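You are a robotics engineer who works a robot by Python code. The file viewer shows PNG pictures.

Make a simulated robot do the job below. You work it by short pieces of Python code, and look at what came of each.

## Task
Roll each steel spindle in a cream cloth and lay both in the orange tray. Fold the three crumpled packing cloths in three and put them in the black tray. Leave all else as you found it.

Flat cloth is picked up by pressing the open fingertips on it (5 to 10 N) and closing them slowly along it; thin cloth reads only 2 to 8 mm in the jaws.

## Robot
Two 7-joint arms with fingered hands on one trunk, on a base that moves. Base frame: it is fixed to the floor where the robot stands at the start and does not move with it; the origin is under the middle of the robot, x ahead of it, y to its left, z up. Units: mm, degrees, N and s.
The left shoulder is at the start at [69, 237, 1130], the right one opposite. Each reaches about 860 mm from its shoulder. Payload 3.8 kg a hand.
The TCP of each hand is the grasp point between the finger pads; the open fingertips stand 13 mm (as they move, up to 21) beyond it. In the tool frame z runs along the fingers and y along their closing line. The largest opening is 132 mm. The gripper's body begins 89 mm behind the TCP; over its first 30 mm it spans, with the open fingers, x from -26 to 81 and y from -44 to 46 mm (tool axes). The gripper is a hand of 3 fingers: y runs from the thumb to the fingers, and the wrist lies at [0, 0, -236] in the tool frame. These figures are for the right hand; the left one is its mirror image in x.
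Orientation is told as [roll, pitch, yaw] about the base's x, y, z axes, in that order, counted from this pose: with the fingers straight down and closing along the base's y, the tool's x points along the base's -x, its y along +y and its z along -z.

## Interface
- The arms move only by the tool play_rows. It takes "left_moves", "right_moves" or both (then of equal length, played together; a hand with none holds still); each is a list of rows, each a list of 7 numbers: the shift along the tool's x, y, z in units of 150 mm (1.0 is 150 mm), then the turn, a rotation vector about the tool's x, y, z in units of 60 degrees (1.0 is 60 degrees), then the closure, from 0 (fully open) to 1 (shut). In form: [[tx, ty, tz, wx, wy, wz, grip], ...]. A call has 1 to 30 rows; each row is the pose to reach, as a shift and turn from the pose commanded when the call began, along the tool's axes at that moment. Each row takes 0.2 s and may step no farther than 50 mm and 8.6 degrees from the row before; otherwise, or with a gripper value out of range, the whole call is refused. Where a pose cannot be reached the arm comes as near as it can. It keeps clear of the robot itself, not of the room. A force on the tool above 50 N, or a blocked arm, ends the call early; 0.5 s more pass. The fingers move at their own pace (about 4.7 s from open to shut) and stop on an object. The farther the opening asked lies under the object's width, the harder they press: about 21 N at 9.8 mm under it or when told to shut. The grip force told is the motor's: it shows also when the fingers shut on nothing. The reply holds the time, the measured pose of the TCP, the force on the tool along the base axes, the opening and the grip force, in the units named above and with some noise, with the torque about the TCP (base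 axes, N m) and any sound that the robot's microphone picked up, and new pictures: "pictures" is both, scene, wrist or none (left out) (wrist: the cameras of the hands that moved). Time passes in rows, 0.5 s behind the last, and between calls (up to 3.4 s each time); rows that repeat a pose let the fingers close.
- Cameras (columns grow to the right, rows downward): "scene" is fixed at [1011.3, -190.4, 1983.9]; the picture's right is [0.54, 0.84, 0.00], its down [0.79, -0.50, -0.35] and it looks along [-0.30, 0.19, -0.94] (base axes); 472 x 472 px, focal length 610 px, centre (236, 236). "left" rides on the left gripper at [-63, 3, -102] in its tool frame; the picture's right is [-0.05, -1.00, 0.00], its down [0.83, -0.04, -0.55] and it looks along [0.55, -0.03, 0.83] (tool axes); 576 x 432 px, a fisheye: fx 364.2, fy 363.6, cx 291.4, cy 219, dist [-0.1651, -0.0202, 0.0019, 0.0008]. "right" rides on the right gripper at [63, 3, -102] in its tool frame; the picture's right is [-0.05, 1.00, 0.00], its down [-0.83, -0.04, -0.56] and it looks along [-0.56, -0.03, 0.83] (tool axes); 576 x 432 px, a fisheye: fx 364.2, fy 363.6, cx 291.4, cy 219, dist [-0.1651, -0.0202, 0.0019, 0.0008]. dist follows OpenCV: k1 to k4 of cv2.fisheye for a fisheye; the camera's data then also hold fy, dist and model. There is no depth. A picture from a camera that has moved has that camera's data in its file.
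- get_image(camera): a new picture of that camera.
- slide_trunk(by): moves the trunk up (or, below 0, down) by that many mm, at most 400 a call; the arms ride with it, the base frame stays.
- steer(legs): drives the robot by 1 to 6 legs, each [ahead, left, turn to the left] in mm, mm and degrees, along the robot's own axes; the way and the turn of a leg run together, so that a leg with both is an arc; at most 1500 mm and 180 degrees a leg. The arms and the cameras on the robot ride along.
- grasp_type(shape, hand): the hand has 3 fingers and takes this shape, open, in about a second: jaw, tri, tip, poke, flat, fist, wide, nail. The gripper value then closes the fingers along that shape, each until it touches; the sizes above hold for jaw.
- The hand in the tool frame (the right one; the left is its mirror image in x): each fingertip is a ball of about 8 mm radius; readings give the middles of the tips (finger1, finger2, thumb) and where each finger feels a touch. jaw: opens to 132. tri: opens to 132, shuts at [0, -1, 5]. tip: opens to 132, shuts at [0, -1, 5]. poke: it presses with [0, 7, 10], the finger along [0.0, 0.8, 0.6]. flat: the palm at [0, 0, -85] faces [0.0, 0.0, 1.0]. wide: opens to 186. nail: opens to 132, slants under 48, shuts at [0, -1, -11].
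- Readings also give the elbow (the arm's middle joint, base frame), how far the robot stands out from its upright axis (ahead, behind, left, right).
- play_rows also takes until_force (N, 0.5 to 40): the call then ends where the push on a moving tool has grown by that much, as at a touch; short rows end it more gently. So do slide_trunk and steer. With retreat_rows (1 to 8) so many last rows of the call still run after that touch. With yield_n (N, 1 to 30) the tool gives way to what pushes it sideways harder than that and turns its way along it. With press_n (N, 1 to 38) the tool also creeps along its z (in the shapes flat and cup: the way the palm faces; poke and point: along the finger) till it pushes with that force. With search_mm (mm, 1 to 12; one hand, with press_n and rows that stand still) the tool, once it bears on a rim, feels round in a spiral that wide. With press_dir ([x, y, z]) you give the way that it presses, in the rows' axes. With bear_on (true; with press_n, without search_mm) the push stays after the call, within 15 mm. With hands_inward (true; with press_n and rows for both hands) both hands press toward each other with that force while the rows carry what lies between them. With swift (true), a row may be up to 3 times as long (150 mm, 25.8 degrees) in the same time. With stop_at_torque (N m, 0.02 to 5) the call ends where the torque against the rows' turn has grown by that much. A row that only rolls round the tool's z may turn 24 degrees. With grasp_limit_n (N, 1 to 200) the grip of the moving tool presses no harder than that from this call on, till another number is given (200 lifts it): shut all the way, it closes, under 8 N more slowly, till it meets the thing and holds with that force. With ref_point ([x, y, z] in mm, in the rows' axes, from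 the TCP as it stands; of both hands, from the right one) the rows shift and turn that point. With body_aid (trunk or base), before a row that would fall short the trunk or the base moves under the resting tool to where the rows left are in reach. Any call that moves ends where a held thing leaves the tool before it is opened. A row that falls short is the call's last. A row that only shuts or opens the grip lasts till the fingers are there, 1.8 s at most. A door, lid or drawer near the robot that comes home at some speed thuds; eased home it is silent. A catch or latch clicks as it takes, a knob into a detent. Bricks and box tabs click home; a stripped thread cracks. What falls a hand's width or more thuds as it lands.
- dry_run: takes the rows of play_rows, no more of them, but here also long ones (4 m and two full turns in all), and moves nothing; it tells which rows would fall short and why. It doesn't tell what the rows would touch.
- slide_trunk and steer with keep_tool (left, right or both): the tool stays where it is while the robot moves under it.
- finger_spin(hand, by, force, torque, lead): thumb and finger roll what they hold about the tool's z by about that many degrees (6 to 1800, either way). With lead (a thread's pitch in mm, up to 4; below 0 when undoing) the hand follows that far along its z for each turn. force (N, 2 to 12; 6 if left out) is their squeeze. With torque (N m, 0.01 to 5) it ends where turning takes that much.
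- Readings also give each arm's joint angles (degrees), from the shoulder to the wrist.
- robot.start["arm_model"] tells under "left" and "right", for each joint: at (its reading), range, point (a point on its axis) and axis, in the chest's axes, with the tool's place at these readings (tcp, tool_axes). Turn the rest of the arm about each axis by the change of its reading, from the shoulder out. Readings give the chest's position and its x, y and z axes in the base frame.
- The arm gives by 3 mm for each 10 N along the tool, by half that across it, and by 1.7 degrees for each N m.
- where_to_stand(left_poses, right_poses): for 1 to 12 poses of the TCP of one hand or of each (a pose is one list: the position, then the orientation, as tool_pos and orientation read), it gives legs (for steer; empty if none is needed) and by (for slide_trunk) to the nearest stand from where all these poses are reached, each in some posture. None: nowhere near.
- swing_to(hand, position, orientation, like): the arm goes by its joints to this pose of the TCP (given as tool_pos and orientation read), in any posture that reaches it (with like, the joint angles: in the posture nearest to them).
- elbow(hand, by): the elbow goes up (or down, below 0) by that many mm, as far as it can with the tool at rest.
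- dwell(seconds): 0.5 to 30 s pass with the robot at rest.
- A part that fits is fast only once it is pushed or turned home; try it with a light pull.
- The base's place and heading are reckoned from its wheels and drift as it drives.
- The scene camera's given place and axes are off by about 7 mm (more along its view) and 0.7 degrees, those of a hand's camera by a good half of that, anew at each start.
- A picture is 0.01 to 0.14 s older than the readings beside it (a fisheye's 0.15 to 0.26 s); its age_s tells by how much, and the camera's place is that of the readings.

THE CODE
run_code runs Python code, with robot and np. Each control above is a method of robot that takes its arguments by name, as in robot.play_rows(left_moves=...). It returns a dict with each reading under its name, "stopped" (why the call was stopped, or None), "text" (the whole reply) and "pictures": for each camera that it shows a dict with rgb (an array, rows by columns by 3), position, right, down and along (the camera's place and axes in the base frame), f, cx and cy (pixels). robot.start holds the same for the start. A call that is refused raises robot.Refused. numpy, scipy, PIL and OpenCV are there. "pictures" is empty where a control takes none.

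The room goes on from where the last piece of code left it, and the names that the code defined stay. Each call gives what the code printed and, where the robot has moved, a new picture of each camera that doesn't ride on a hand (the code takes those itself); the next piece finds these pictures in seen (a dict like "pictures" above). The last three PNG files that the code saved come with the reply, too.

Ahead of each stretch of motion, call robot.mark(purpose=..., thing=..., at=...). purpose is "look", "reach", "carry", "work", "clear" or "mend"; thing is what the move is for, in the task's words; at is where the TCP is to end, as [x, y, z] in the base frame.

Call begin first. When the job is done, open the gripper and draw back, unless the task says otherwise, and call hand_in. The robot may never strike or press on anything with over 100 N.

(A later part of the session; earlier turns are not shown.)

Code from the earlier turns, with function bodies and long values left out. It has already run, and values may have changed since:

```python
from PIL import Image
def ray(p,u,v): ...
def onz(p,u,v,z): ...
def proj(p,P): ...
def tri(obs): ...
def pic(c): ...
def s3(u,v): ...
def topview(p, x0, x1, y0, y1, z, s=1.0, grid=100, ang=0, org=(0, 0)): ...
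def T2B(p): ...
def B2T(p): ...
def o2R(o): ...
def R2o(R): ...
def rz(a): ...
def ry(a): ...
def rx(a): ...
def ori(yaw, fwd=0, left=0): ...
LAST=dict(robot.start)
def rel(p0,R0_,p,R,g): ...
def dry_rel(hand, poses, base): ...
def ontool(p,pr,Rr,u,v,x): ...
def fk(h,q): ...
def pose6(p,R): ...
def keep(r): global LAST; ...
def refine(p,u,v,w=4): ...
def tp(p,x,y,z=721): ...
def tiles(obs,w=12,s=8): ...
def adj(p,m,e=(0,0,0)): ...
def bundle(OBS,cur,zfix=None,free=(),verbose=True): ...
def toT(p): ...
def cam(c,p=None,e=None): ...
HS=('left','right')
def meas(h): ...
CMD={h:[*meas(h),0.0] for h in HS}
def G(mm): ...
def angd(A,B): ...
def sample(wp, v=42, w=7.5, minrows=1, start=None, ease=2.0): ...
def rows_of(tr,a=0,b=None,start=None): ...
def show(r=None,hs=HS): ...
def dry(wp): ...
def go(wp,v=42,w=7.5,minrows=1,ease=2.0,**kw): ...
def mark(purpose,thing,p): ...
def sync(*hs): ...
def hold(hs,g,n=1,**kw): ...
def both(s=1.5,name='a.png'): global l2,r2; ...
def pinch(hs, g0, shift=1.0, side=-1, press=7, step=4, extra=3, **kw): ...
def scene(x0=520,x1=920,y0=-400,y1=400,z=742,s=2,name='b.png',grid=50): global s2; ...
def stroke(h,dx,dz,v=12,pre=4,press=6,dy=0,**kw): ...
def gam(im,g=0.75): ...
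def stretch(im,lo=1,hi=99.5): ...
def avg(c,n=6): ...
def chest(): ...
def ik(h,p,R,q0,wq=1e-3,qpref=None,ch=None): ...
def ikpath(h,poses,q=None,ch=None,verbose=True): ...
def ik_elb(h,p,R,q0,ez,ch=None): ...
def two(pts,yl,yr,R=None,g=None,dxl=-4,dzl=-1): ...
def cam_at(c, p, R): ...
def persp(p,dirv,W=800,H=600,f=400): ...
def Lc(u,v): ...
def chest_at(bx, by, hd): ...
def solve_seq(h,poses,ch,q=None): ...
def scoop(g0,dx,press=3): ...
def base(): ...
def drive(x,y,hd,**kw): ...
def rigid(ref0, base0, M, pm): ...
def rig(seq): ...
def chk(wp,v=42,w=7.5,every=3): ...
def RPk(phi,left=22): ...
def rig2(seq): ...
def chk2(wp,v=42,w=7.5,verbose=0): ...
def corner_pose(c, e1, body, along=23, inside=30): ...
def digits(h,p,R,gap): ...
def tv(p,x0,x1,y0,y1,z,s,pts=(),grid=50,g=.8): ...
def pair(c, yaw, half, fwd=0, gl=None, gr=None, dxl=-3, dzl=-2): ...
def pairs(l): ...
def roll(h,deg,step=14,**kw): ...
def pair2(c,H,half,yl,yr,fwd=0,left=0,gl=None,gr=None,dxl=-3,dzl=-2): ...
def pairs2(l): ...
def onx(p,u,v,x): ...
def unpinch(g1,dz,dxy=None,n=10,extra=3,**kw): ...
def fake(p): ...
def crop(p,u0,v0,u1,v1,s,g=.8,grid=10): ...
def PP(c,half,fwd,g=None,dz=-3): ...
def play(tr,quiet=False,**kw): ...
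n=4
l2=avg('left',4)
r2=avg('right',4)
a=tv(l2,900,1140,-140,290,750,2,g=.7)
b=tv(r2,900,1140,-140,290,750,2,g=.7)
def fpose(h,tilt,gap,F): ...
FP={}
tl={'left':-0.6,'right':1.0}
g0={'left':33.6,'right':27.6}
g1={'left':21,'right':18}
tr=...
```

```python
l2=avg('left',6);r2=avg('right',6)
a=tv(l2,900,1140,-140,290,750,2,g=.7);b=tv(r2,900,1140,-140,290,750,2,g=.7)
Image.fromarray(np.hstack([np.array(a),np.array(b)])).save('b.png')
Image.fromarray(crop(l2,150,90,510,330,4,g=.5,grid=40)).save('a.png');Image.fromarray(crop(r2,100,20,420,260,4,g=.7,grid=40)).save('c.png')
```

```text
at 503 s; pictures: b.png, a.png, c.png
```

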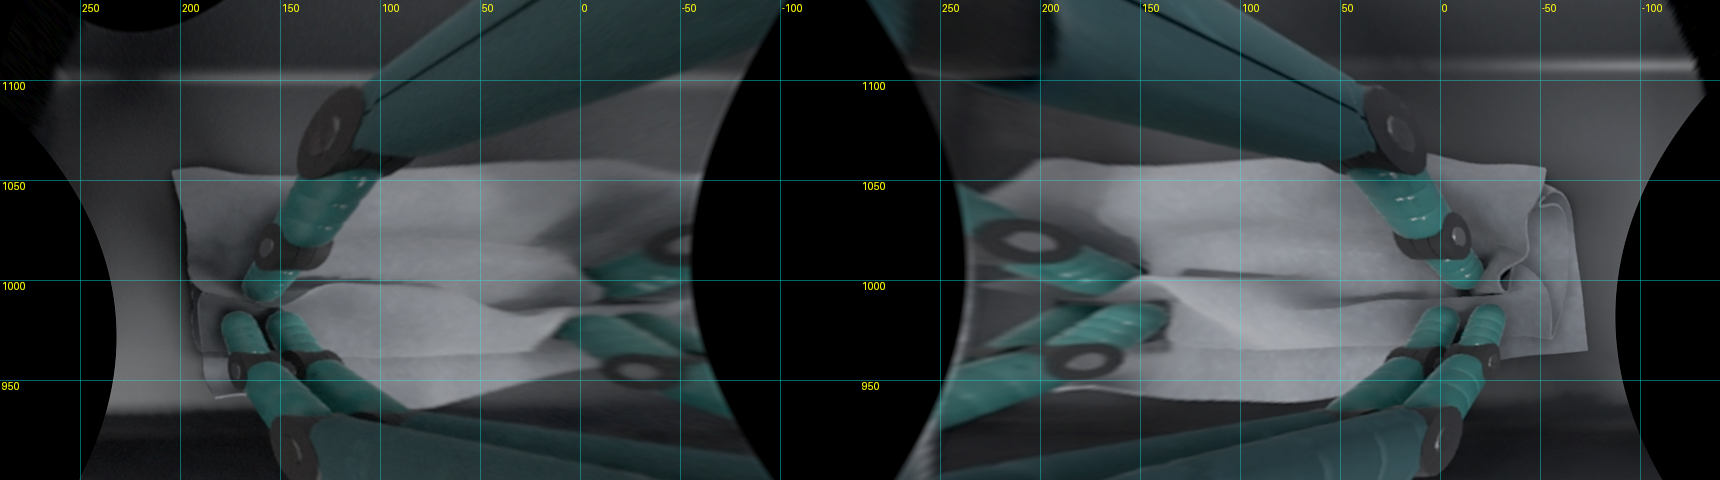

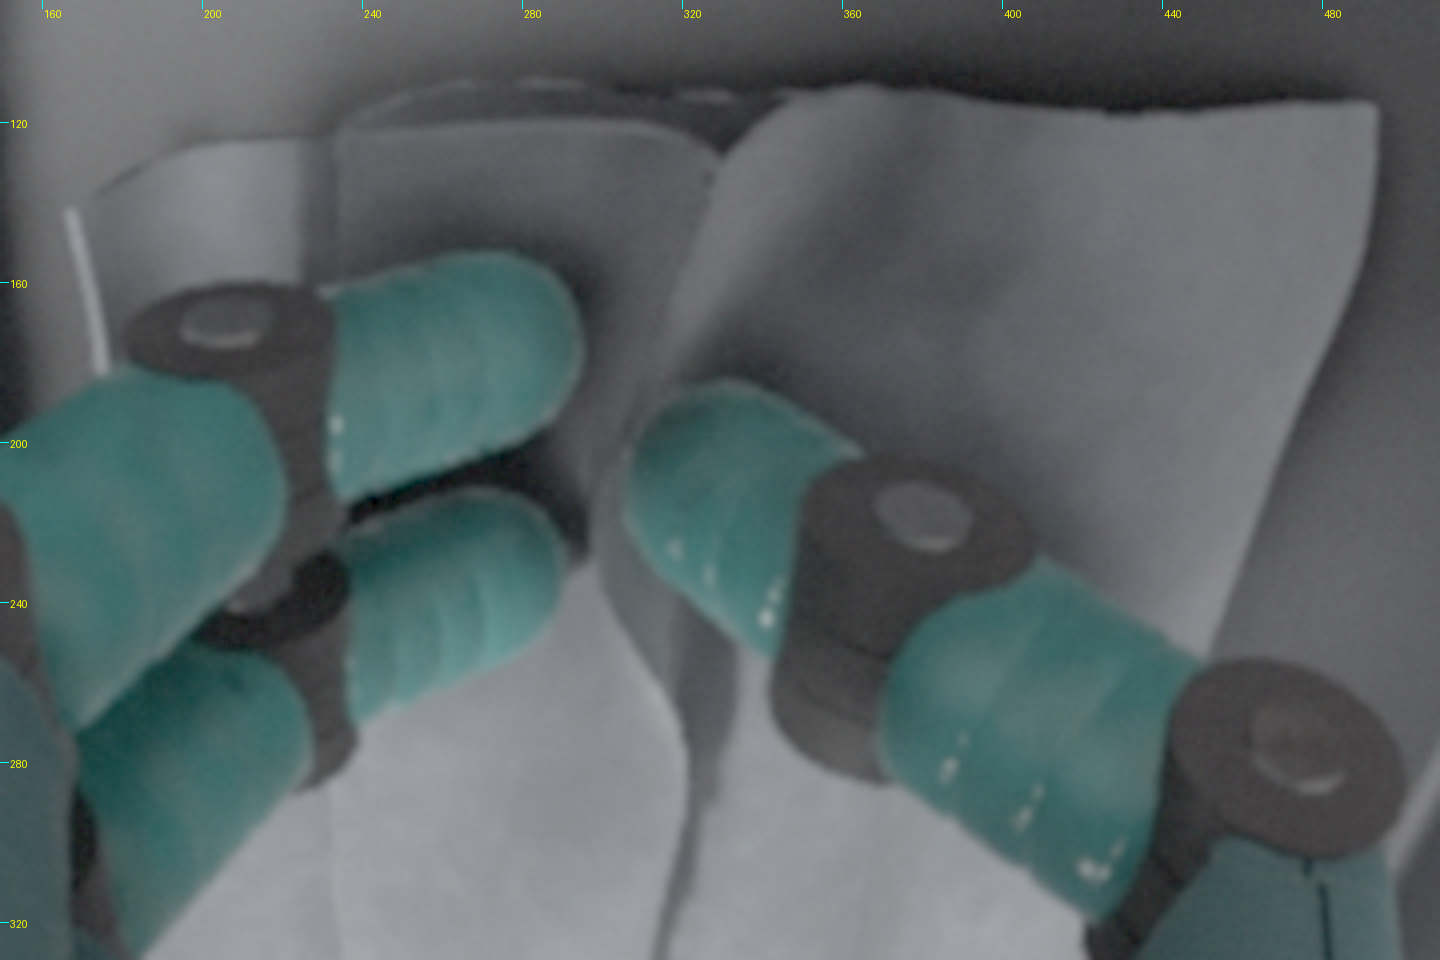

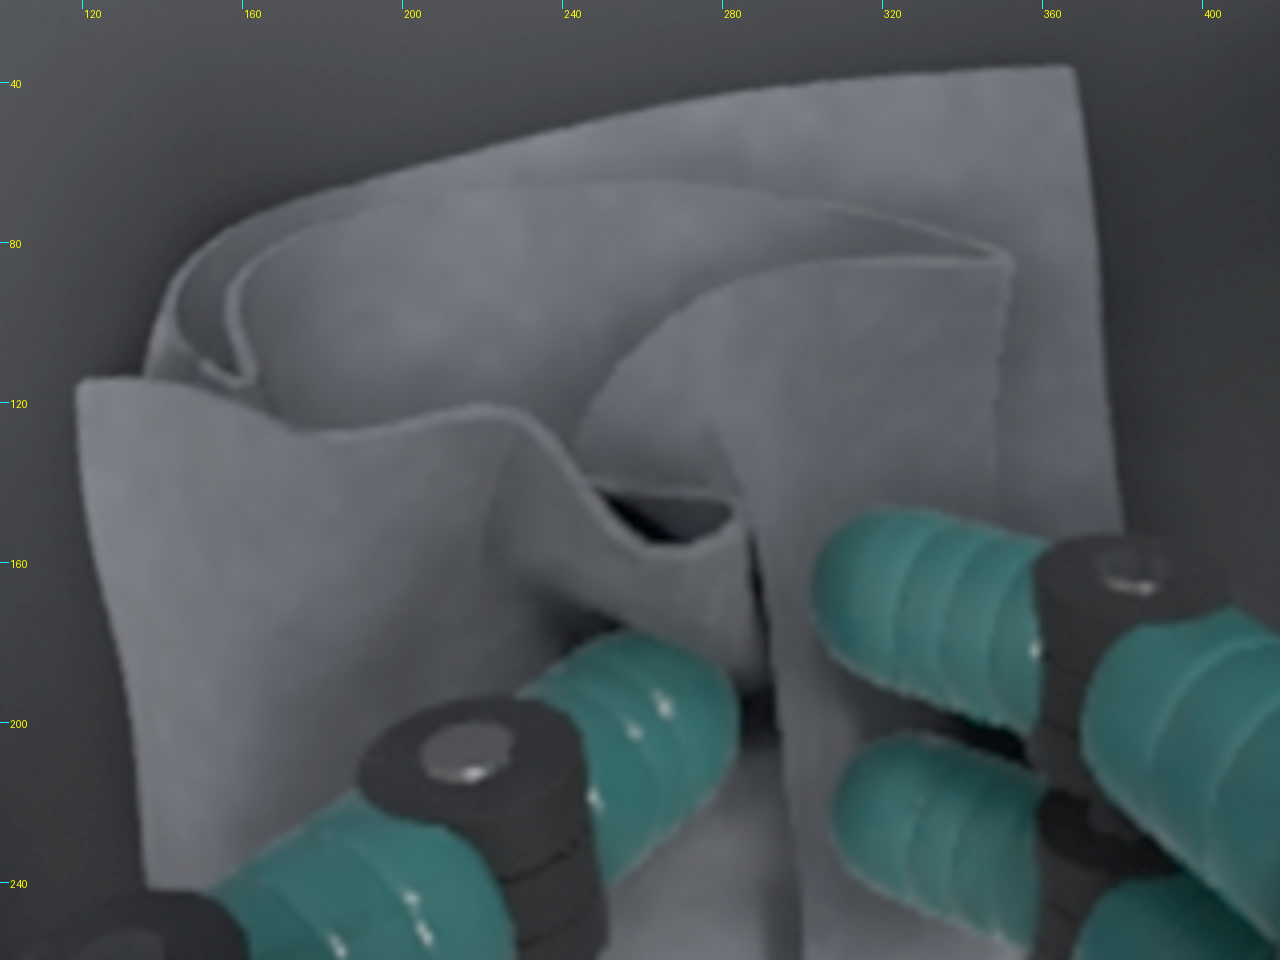

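```python
mark('mend','gray packing cloth',(960,158,785))
sync()
hold(HS,1.0,3)
wp={'left':[((983,158,772),ori(90,0),1.0),((970,158,786),ori(90,0),1.0),((960,158,787),ori(90,0),1.0)],'right':[((987,-18,778),ori(90,1),1.0),((974,-18,791),ori(90,0),1.0),((964,-18,792),ori(90,0),1.0)]}
go(wp,v=7)
both()
l2=avg('left',6);r2=avg('right',6)
a=tv(l2,900,1140,-140,290,750,2,g=.7);b=tv(r2,900,1140,-140,290,750,2,g=.7)
Image.fromarray(np.hstack([np.array(a),np.array(b)])).save('b.png')
```

```text
t 504.6 stopped: None
 left: p [983.9 157.  755.9] cmd err [-0.8 -1.   1.4] 0.1deg F [ 0.7 -1.3  4.8] gap 5.6 grip 21.1 elbow [ 727.  301. 1031.] q [93.5, 33.5, -63.7, 48.5, -103.7, 84.3, 34.7]
 right: p [989.7 -17.2 761.3] cmd err [-0.5  0.  -0.2] 0.0deg F [-0.4  0.8  1.5] gap 8.4 grip 21.1 elbow [ 716. -131. 1049.] q [103.6, 9.5, -65.8, 17.6, 76.9, -80.6, -151.7]
 > left joints allow a turn about the tool's z of: [200.0, -140.0]
 > right joints allow a turn about the tool's z of: [330.0, -20.0]
t 506.4 stopped: None
 left: p [959.8 158.6 785.9] cmd err [-0.2  0.6 -1.1] 0.4deg F [ 0.  -1.1 -0.4] gap 5.2 grip 21.0 elbow [ 722.  337. 1041.] q [92.8, 40.1, -62.8, 63.2, -102.7, 88.0, 42.0]
 right: p [964.7 -18.6 791.5] cmd err [ 0.7 -0.6 -0.5] 0.6deg F [-0.3  1.   0.3] gap 8.4 grip 21.0 elbow [ 727. -200. 1049.] q [100.7, 21.6, -65.2, 45.8, 75.8, -87.0, -136.8]
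 > left joints allow a turn about the tool's z of: [210.0, -130.0]
 > right joints allow a turn about the tool's z of: [310.0, -30.0]
at 507 s; pictures: scene, a.png, b.png
```

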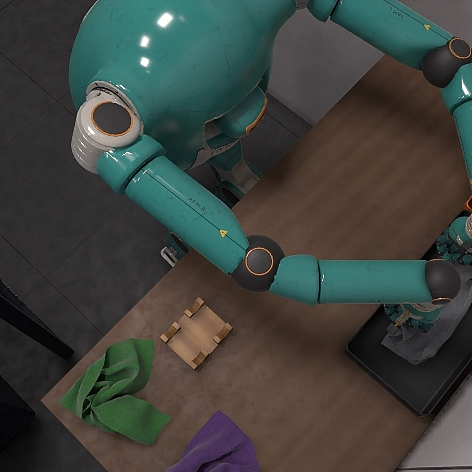

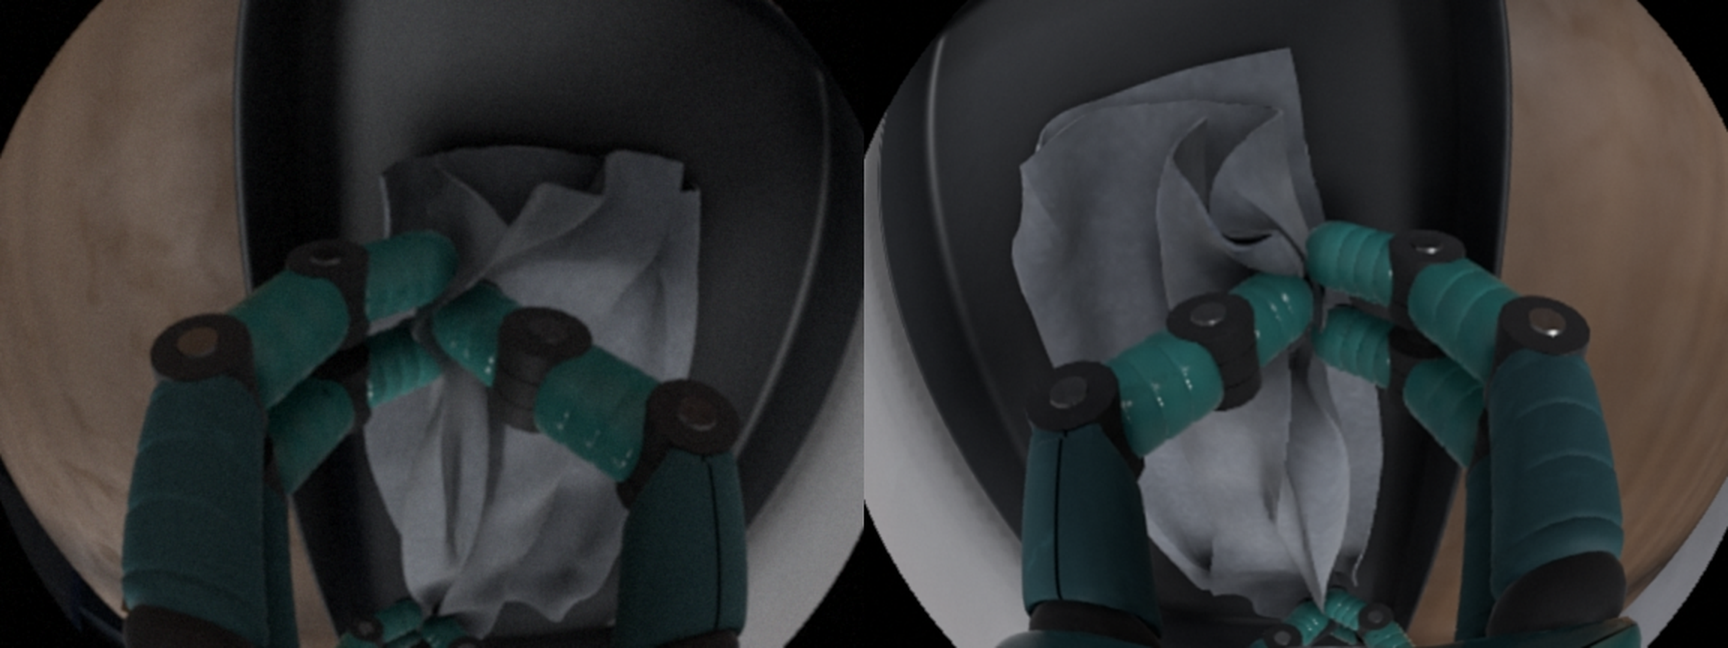

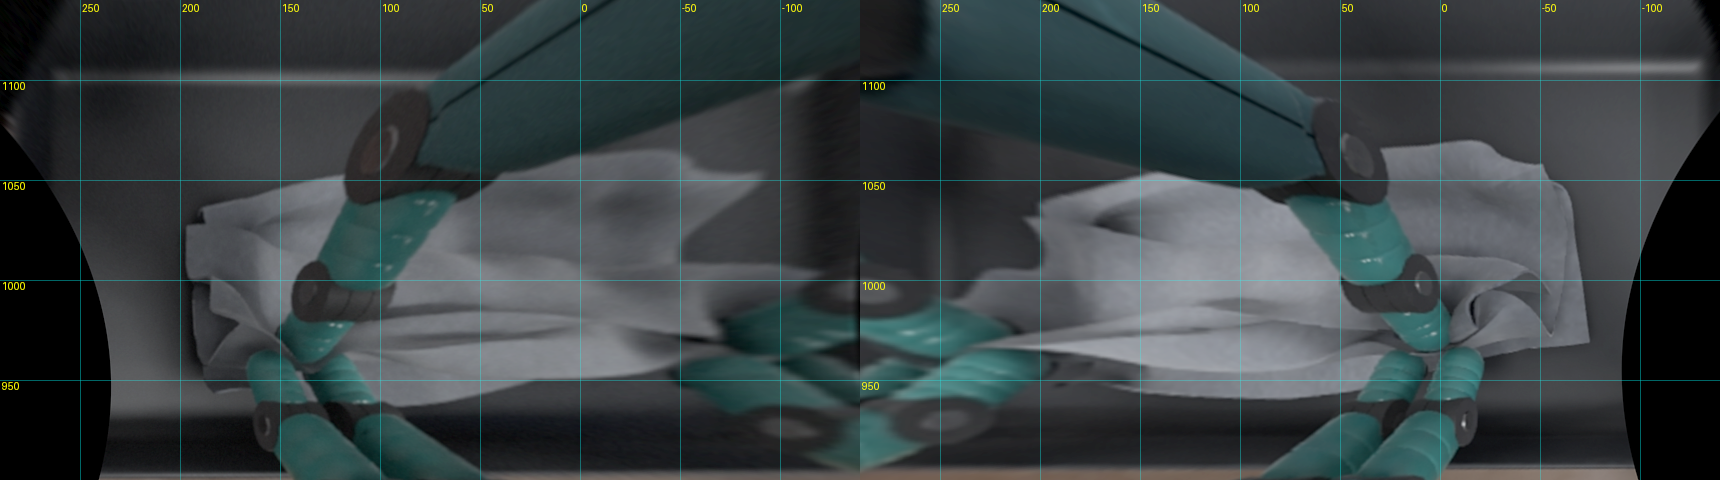

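```python
Image.fromarray(crop(l2,200,70,500,430,3,g=.55,grid=40)).save('a.png');Image.fromarray(crop(r2,80,20,400,430,3,g=.7,grid=40)).save('c.png')
s2=avg('scene',8);gam(topview(s2,900,1140,-140,200,750,s=4,grid=50),.6).save('b.png')
```

```text
at 507 s; pictures: a.png, c.png, b.png
```

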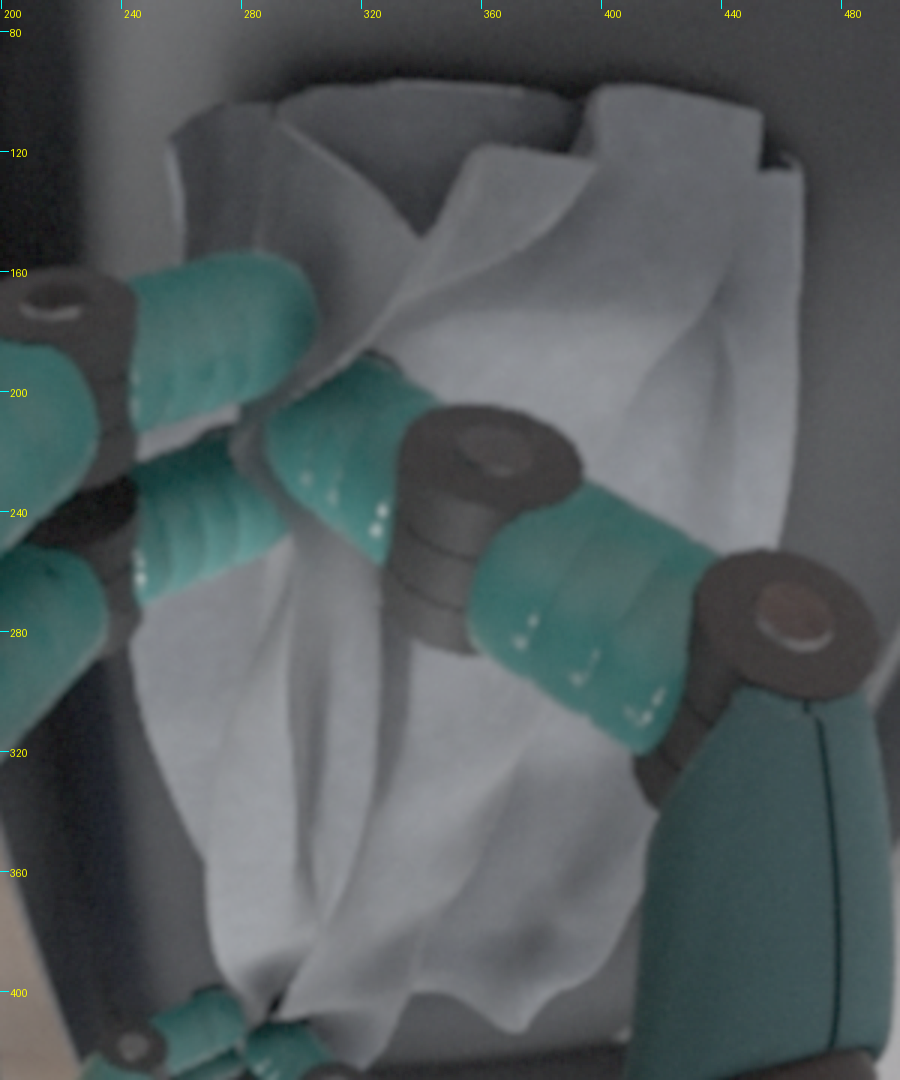

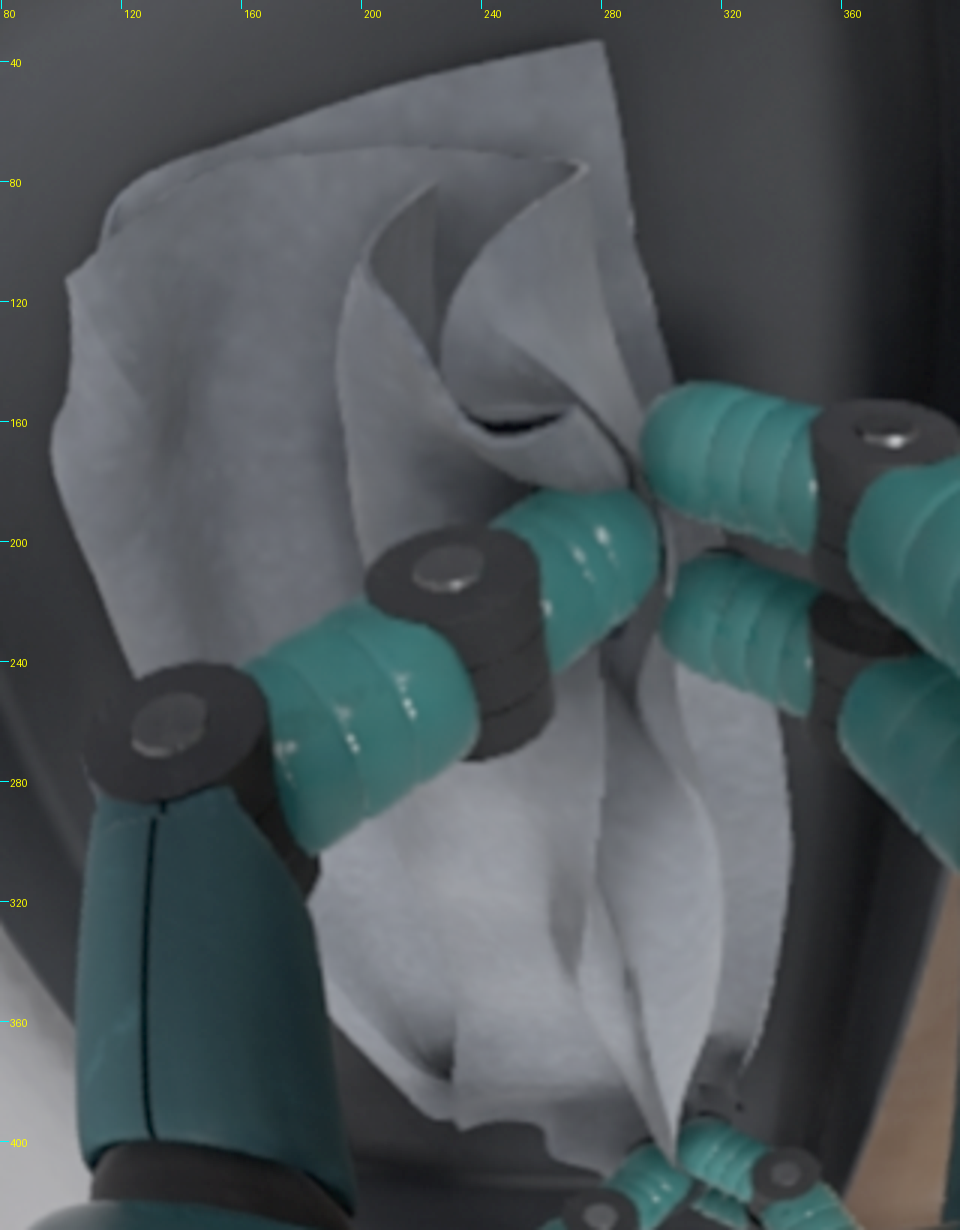

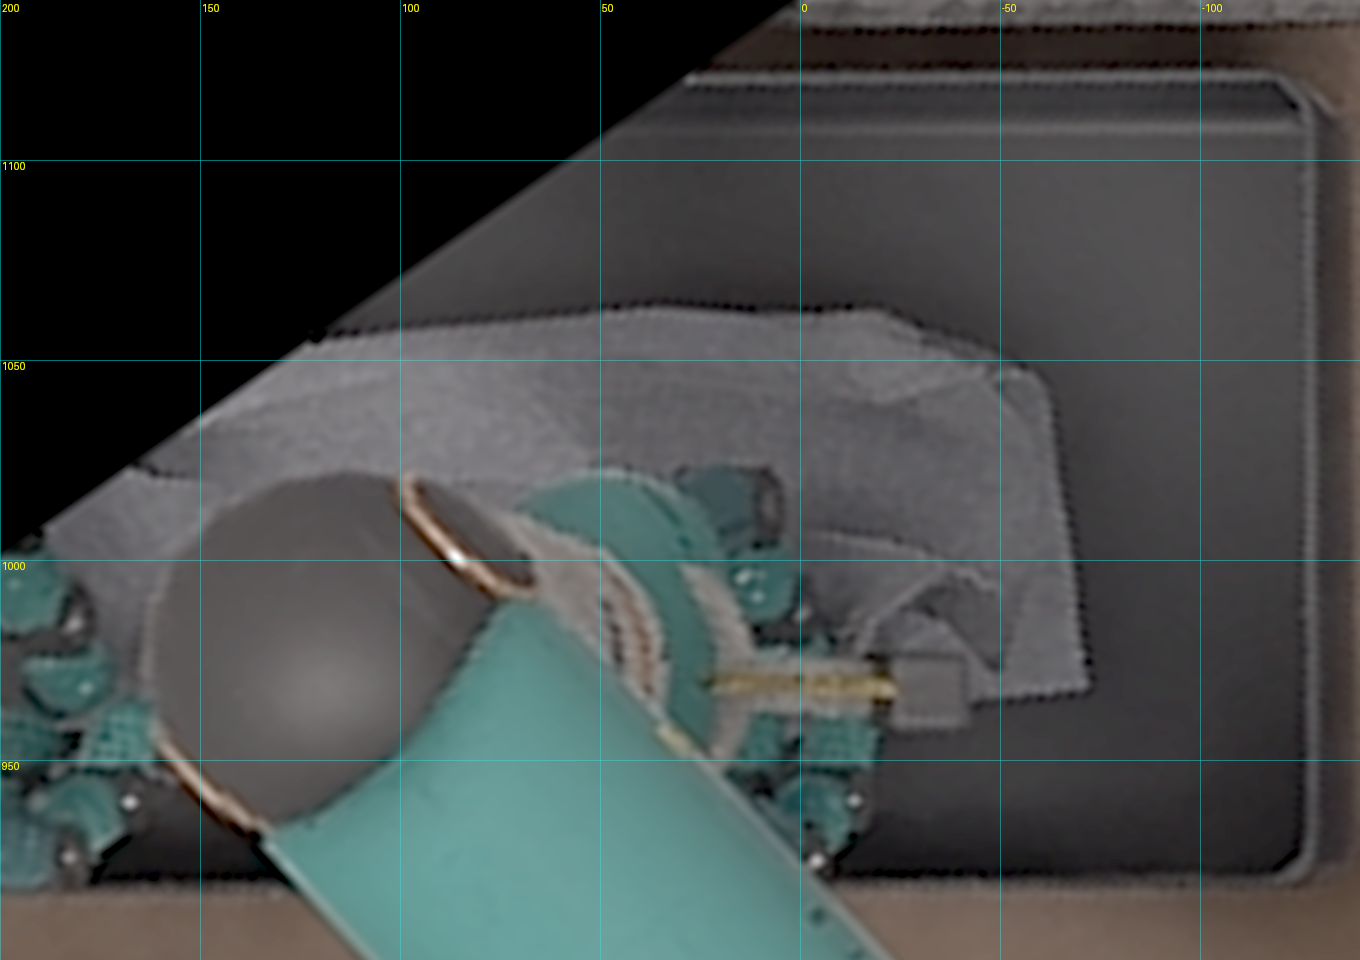

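```python
mark('mend','gray packing cloth',(887,150,1015))
wp=pairs2([PP((975,70,850),88,5),PP((990,70,940),88,10),PP((965,66,1020),88,12),PP((890,60,1022),88,10)])
chk2(wp)
go(wp,v=30)
both();scene(560,1140,-200,320,s=1.6)
```

```text
left 9 rows; maxerr 0.0 at 7 margins [ 61.  65.  85.  49.  61.   9. 108.] elbow min [ 707.  342. 1050.] max [ 726.  392. 1150.] q end [107.  55. -53.  95. -93. 106.  64.]
right 9 rows; maxerr 0.0 at 7 margins [53. 46. 82. 46. 80.  9. 37.] elbow min [ 725. -281. 1058.] max [ 734. -206. 1161.] q end [ 113.   40.  -56.   85.   84. -106. -113.]
t 509.5 stopped: None
 left: p [ 887.4  149.2 1018. ] cmd err [ 0.4  1.2 -1. ] 0.4deg F [ 0.1 -1.2 -0.2] gap 5.2 grip 20.7 elbow [ 702.  399. 1169.] q [111.5, 58.2, -60.3, 95.3, -88.9, 100.4, 63.1]
 right: p [ 889.4  -27.9 1020.9] cmd err [-0.6  0.1 -1.1] 0.2deg F [0.1 1.  0. ] gap 8.4 grip 20.8 elbow [ 721. -287. 1173.] q [116.7, 42.3, -62.2, 85.4, 88.1, -101.3, -112.4]
 > left joints allow a turn about the tool's z of: [230.0, -110.0]
 > right joints allow a turn about the tool's z of: [280.0, -60.0]
at 510 s; pictures: scene, a.png, b.png
```

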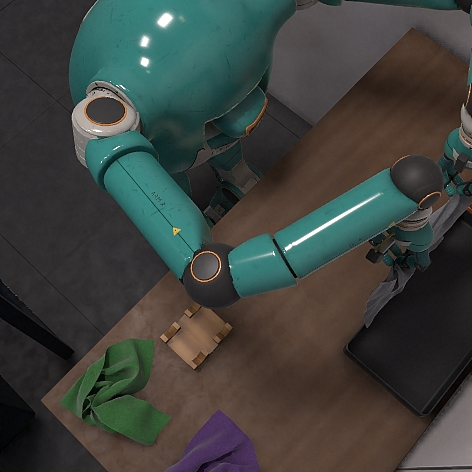

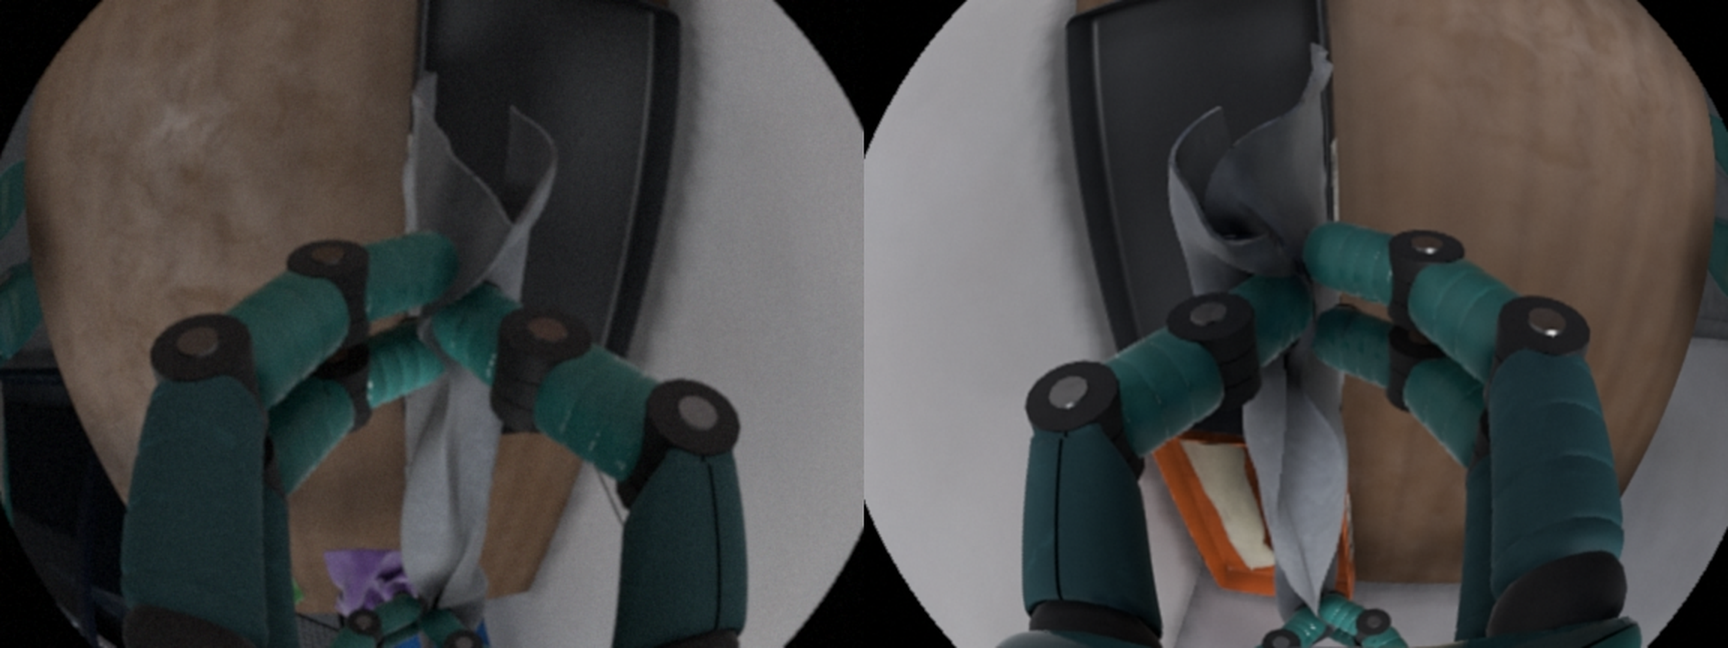

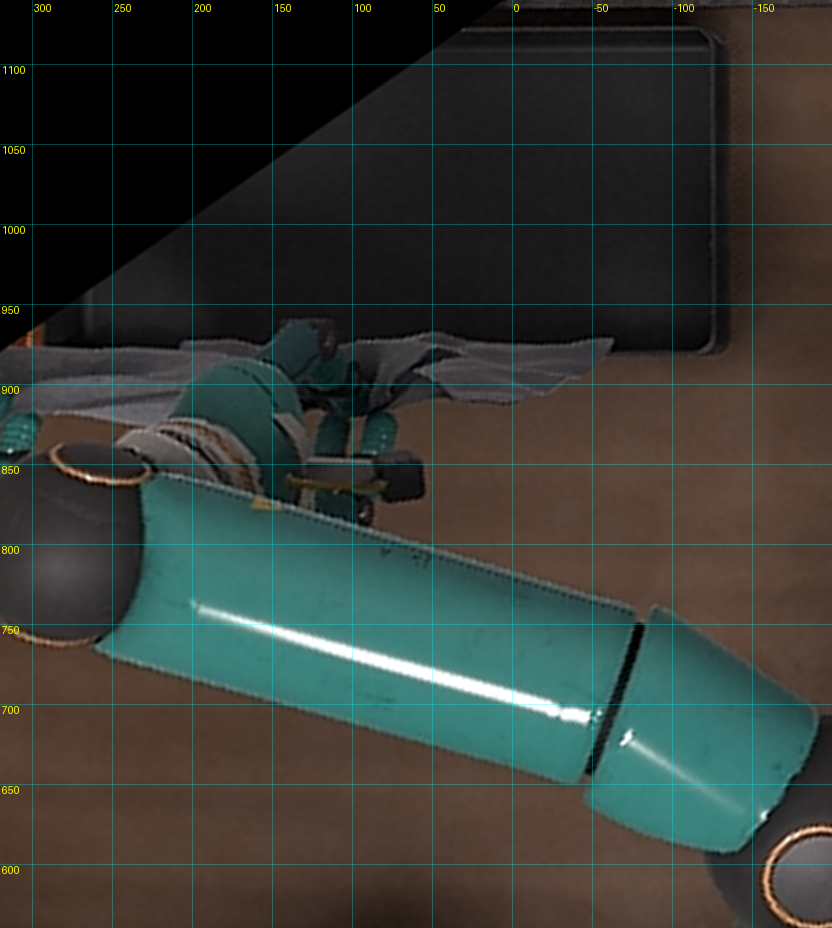

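```python
s2=avg('scene',8);l2=avg('left',4);r2=avg('right',4)
Image.fromarray(np.hstack([crop(l2,250,20,390,220,4,grid=20),crop(r2,190,10,330,210,4,grid=20),crop(s2,350,240,430,340,8,g=.6)])).save('a.png')
```

```text
at 511 s; pictures: a.png
```

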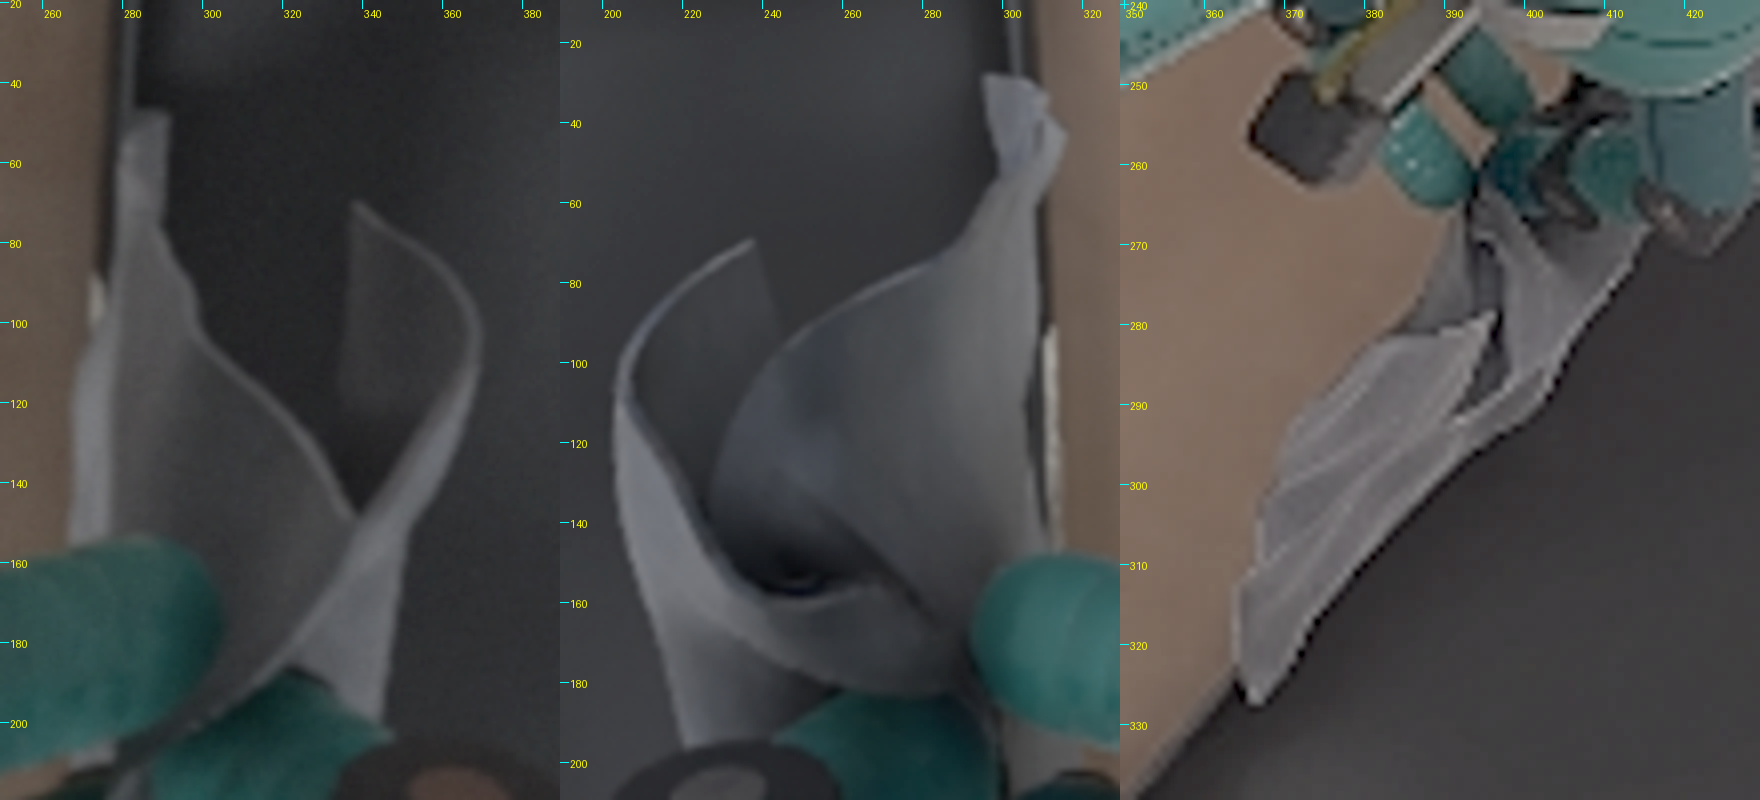

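```python
print('R long',tri([(r2,296,28),(s2,366.5,327.5)]),'R short',tri([(r2,238,69.5),(s2,390.5,292.5)]),'R crest end',tri([(r2,240,158),(s2,397,274)]))
for nm,uv in [('L long',(290,47)),('L short',(338,70)),('L crest',(339,148))]:
    print(nm,[onz(l2,*uv,z).round(0) for z in (790,820,900,930,960,1000)])
```

```text
R long (array([927. , -78.4, 788.4]), [0.9, 0.9]) R short (array([918.7, -67. , 988.3]), [2.9, 2.9]) R crest end (array([ 908.8,  -43.3, 1018.4]), [0.0, 0.0])
L long [array([923., 185., 790.]), array([917., 187., 820.]), array([904., 195., 900.]), array([899., 198., 930.]), array([894., 201., 960.]), array([ 887.,  205., 1000.])]
L short [array([970., 163., 790.]), array([961., 168., 820.]), array([935., 181., 900.]), array([926., 186., 930.]), array([916., 191., 960.]), array([ 904.,  197., 1000.])]
L crest [array([979.,  79., 790.]), array([969.,  91., 820.]), array([941., 125., 900.]), array([931., 137., 930.]), array([921., 150., 960.]), array([ 907.,  167., 1000.])]
at 511 s; pictures: none, as the robot has not moved
```

```python
mark('mend','gray packing cloth',(962,156,995))
go(pairs2([PP((930,64,1018),88,11),PP((963,68,998),88,12)]),v=20)
r=keep(robot.dwell(seconds=0.5)) if False else None
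s2=avg('scene',8);l2=avg('left',4);r2=avg('right',4)
Image.fromarray(np.hstack([crop(l2,250,20,390,220,4,grid=20),crop(r2,190,10,330,210,4,grid=20),crop(s2,370,260,450,360,8,g=.6)])).save('a.png')
```

```text
t 512.1 stopped: None
 left: p [960.6 156.7 993.3] cmd err [ 0.6  0.7 -1.7] 0.5deg F [-0.4 -1.  -0.2] gap 5.2 grip 20.7 elbow [ 716.  371. 1156.] q [110.8, 52.4, -63.1, 79.0, -95.3, 95.8, 51.3]
 right: p [962.2 -19.9 997.2] cmd err [-0.8  0.1 -0.8] 0.2deg F [-0.3  0.9 -0.2] gap 8.4 grip 21.0 elbow [ 729. -246. 1161.] q [116.8, 34.7, -64.8, 66.1, 81.9, -96.2, -125.1]
 > left joints allow a turn about the tool's z of: [220.0, -120.0]
 > right joints allow a turn about the tool's z of: [300.0, -40.0]
at 512 s; pictures: scene, a.png
```

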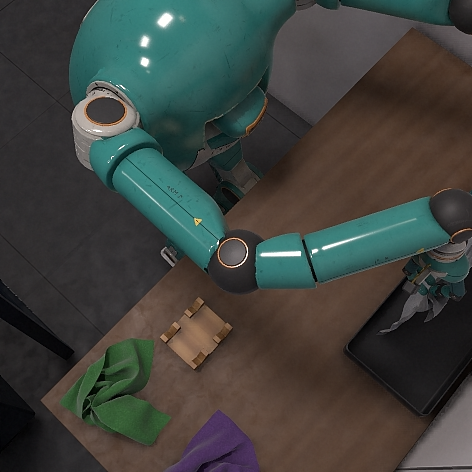

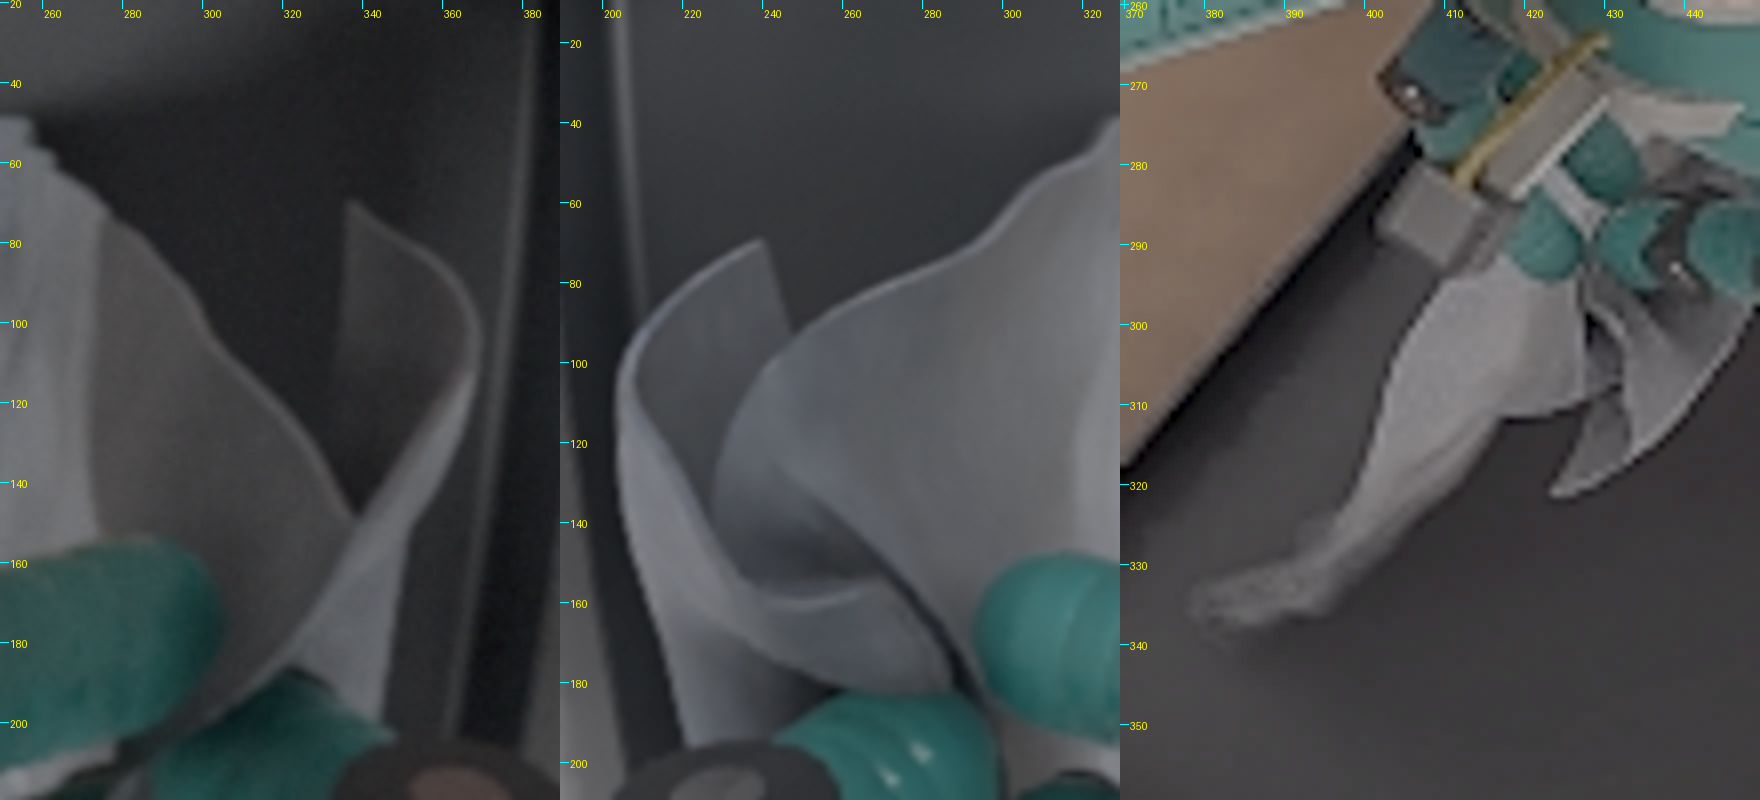

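```python
s2=avg('scene',8);l2=avg('left',4);r2=avg('right',4)
Image.fromarray(np.hstack([crop(l2,230,20,390,220,4,grid=20),crop(r2,190,10,350,210,4,grid=20),crop(s2,370,260,450,360,8,g=.6)])).save('a.png')
```

```text
at 513 s; pictures: a.png
```

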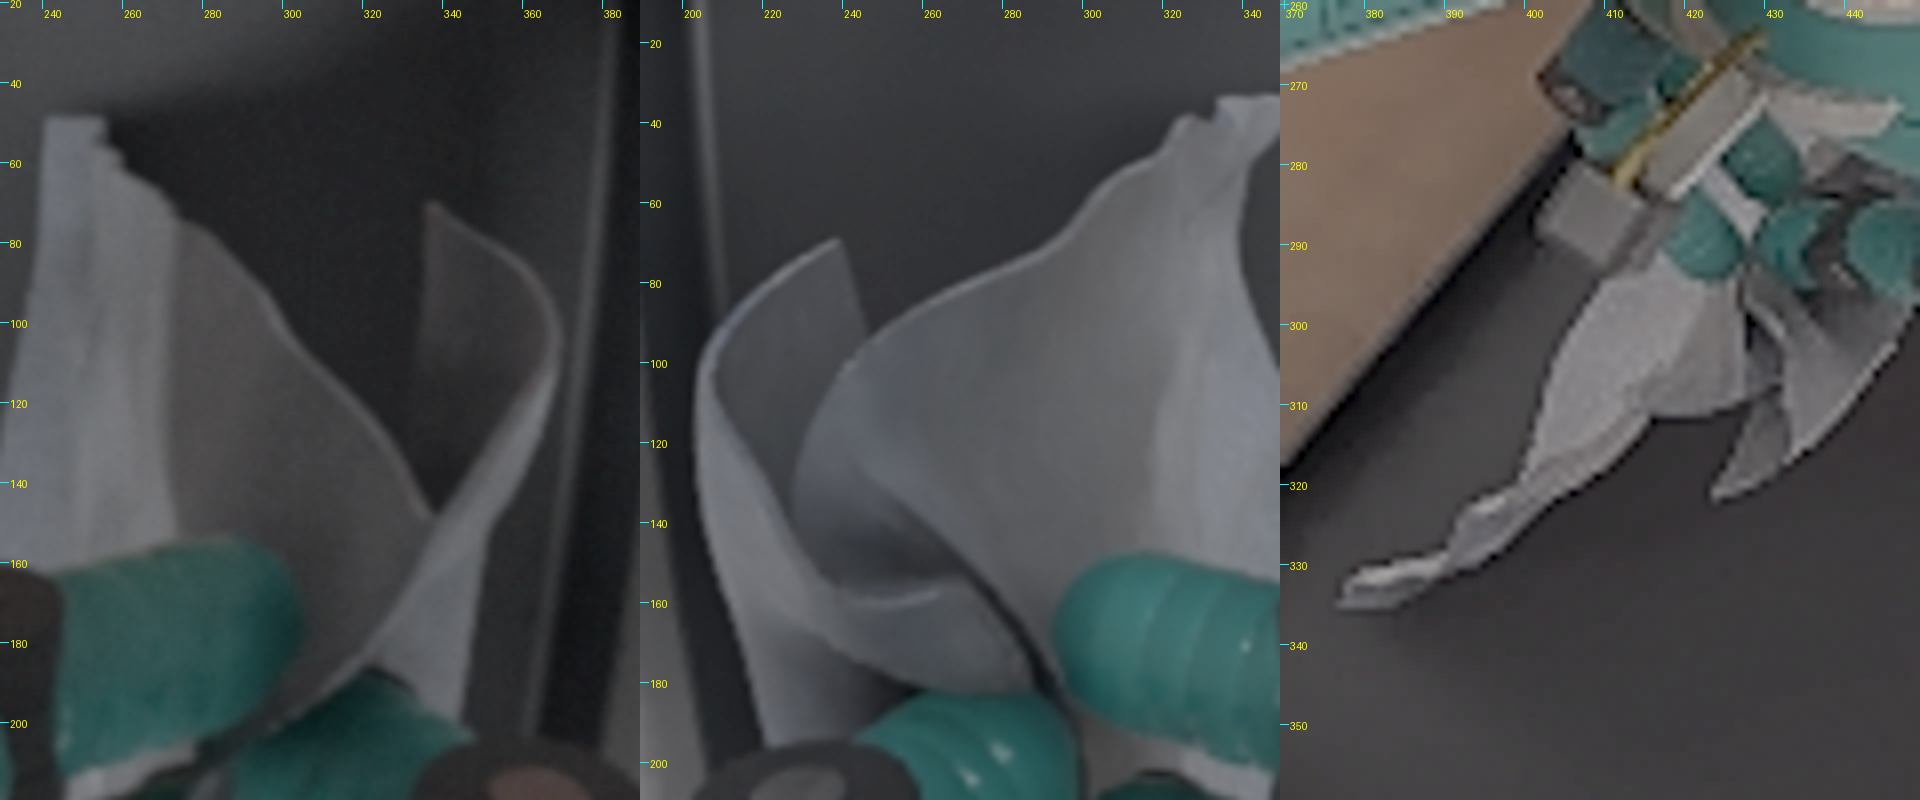

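```python
Image.fromarray(np.hstack([crop(l2,200,20,300,120,8,grid=10),crop(r2,290,10,390,110,8,grid=10)])).save('a.png')
print('R long',tri([(r2,353,33),(s2,376.5,335)]),tri([(r2,334,34),(s2,383,335.5)]),'R short',tri([(r2,239,69.5),(s2,423.3,321.7)]),'R bend',tri([(r2,205,108),(s2,433.5,316)]),'R crest end',tri([(r2,240,158),(s2,431,301)]))
for nm,uv in [('L long',(241,49)),('L long2',(255,49))]:
    print(nm,[onz(l2,*uv,z).round(0) for z in (745,760,780)])
```

```text
R long (array([953.4, -66.9, 758.3]), [1.2, 1.2]) (array([965.6, -67.7, 790.2]), [4.2, 4.2]) R short (array([991.1, -60.9, 967.2]), [1.6, 1.6]) R bend (array([996.7, -50.3, 988.6]), [2.0, 2.0]) R crest end (array([ 978.3,  -38.2, 1004.2]), [1.4, 1.4])
L long [array([960., 189., 745.]), array([959., 191., 760.]), array([958., 193., 780.])]
L long2 [array([974., 189., 745.]), array([972., 190., 760.]), array([970., 192., 780.])]
at 513 s; pictures: a.png
```

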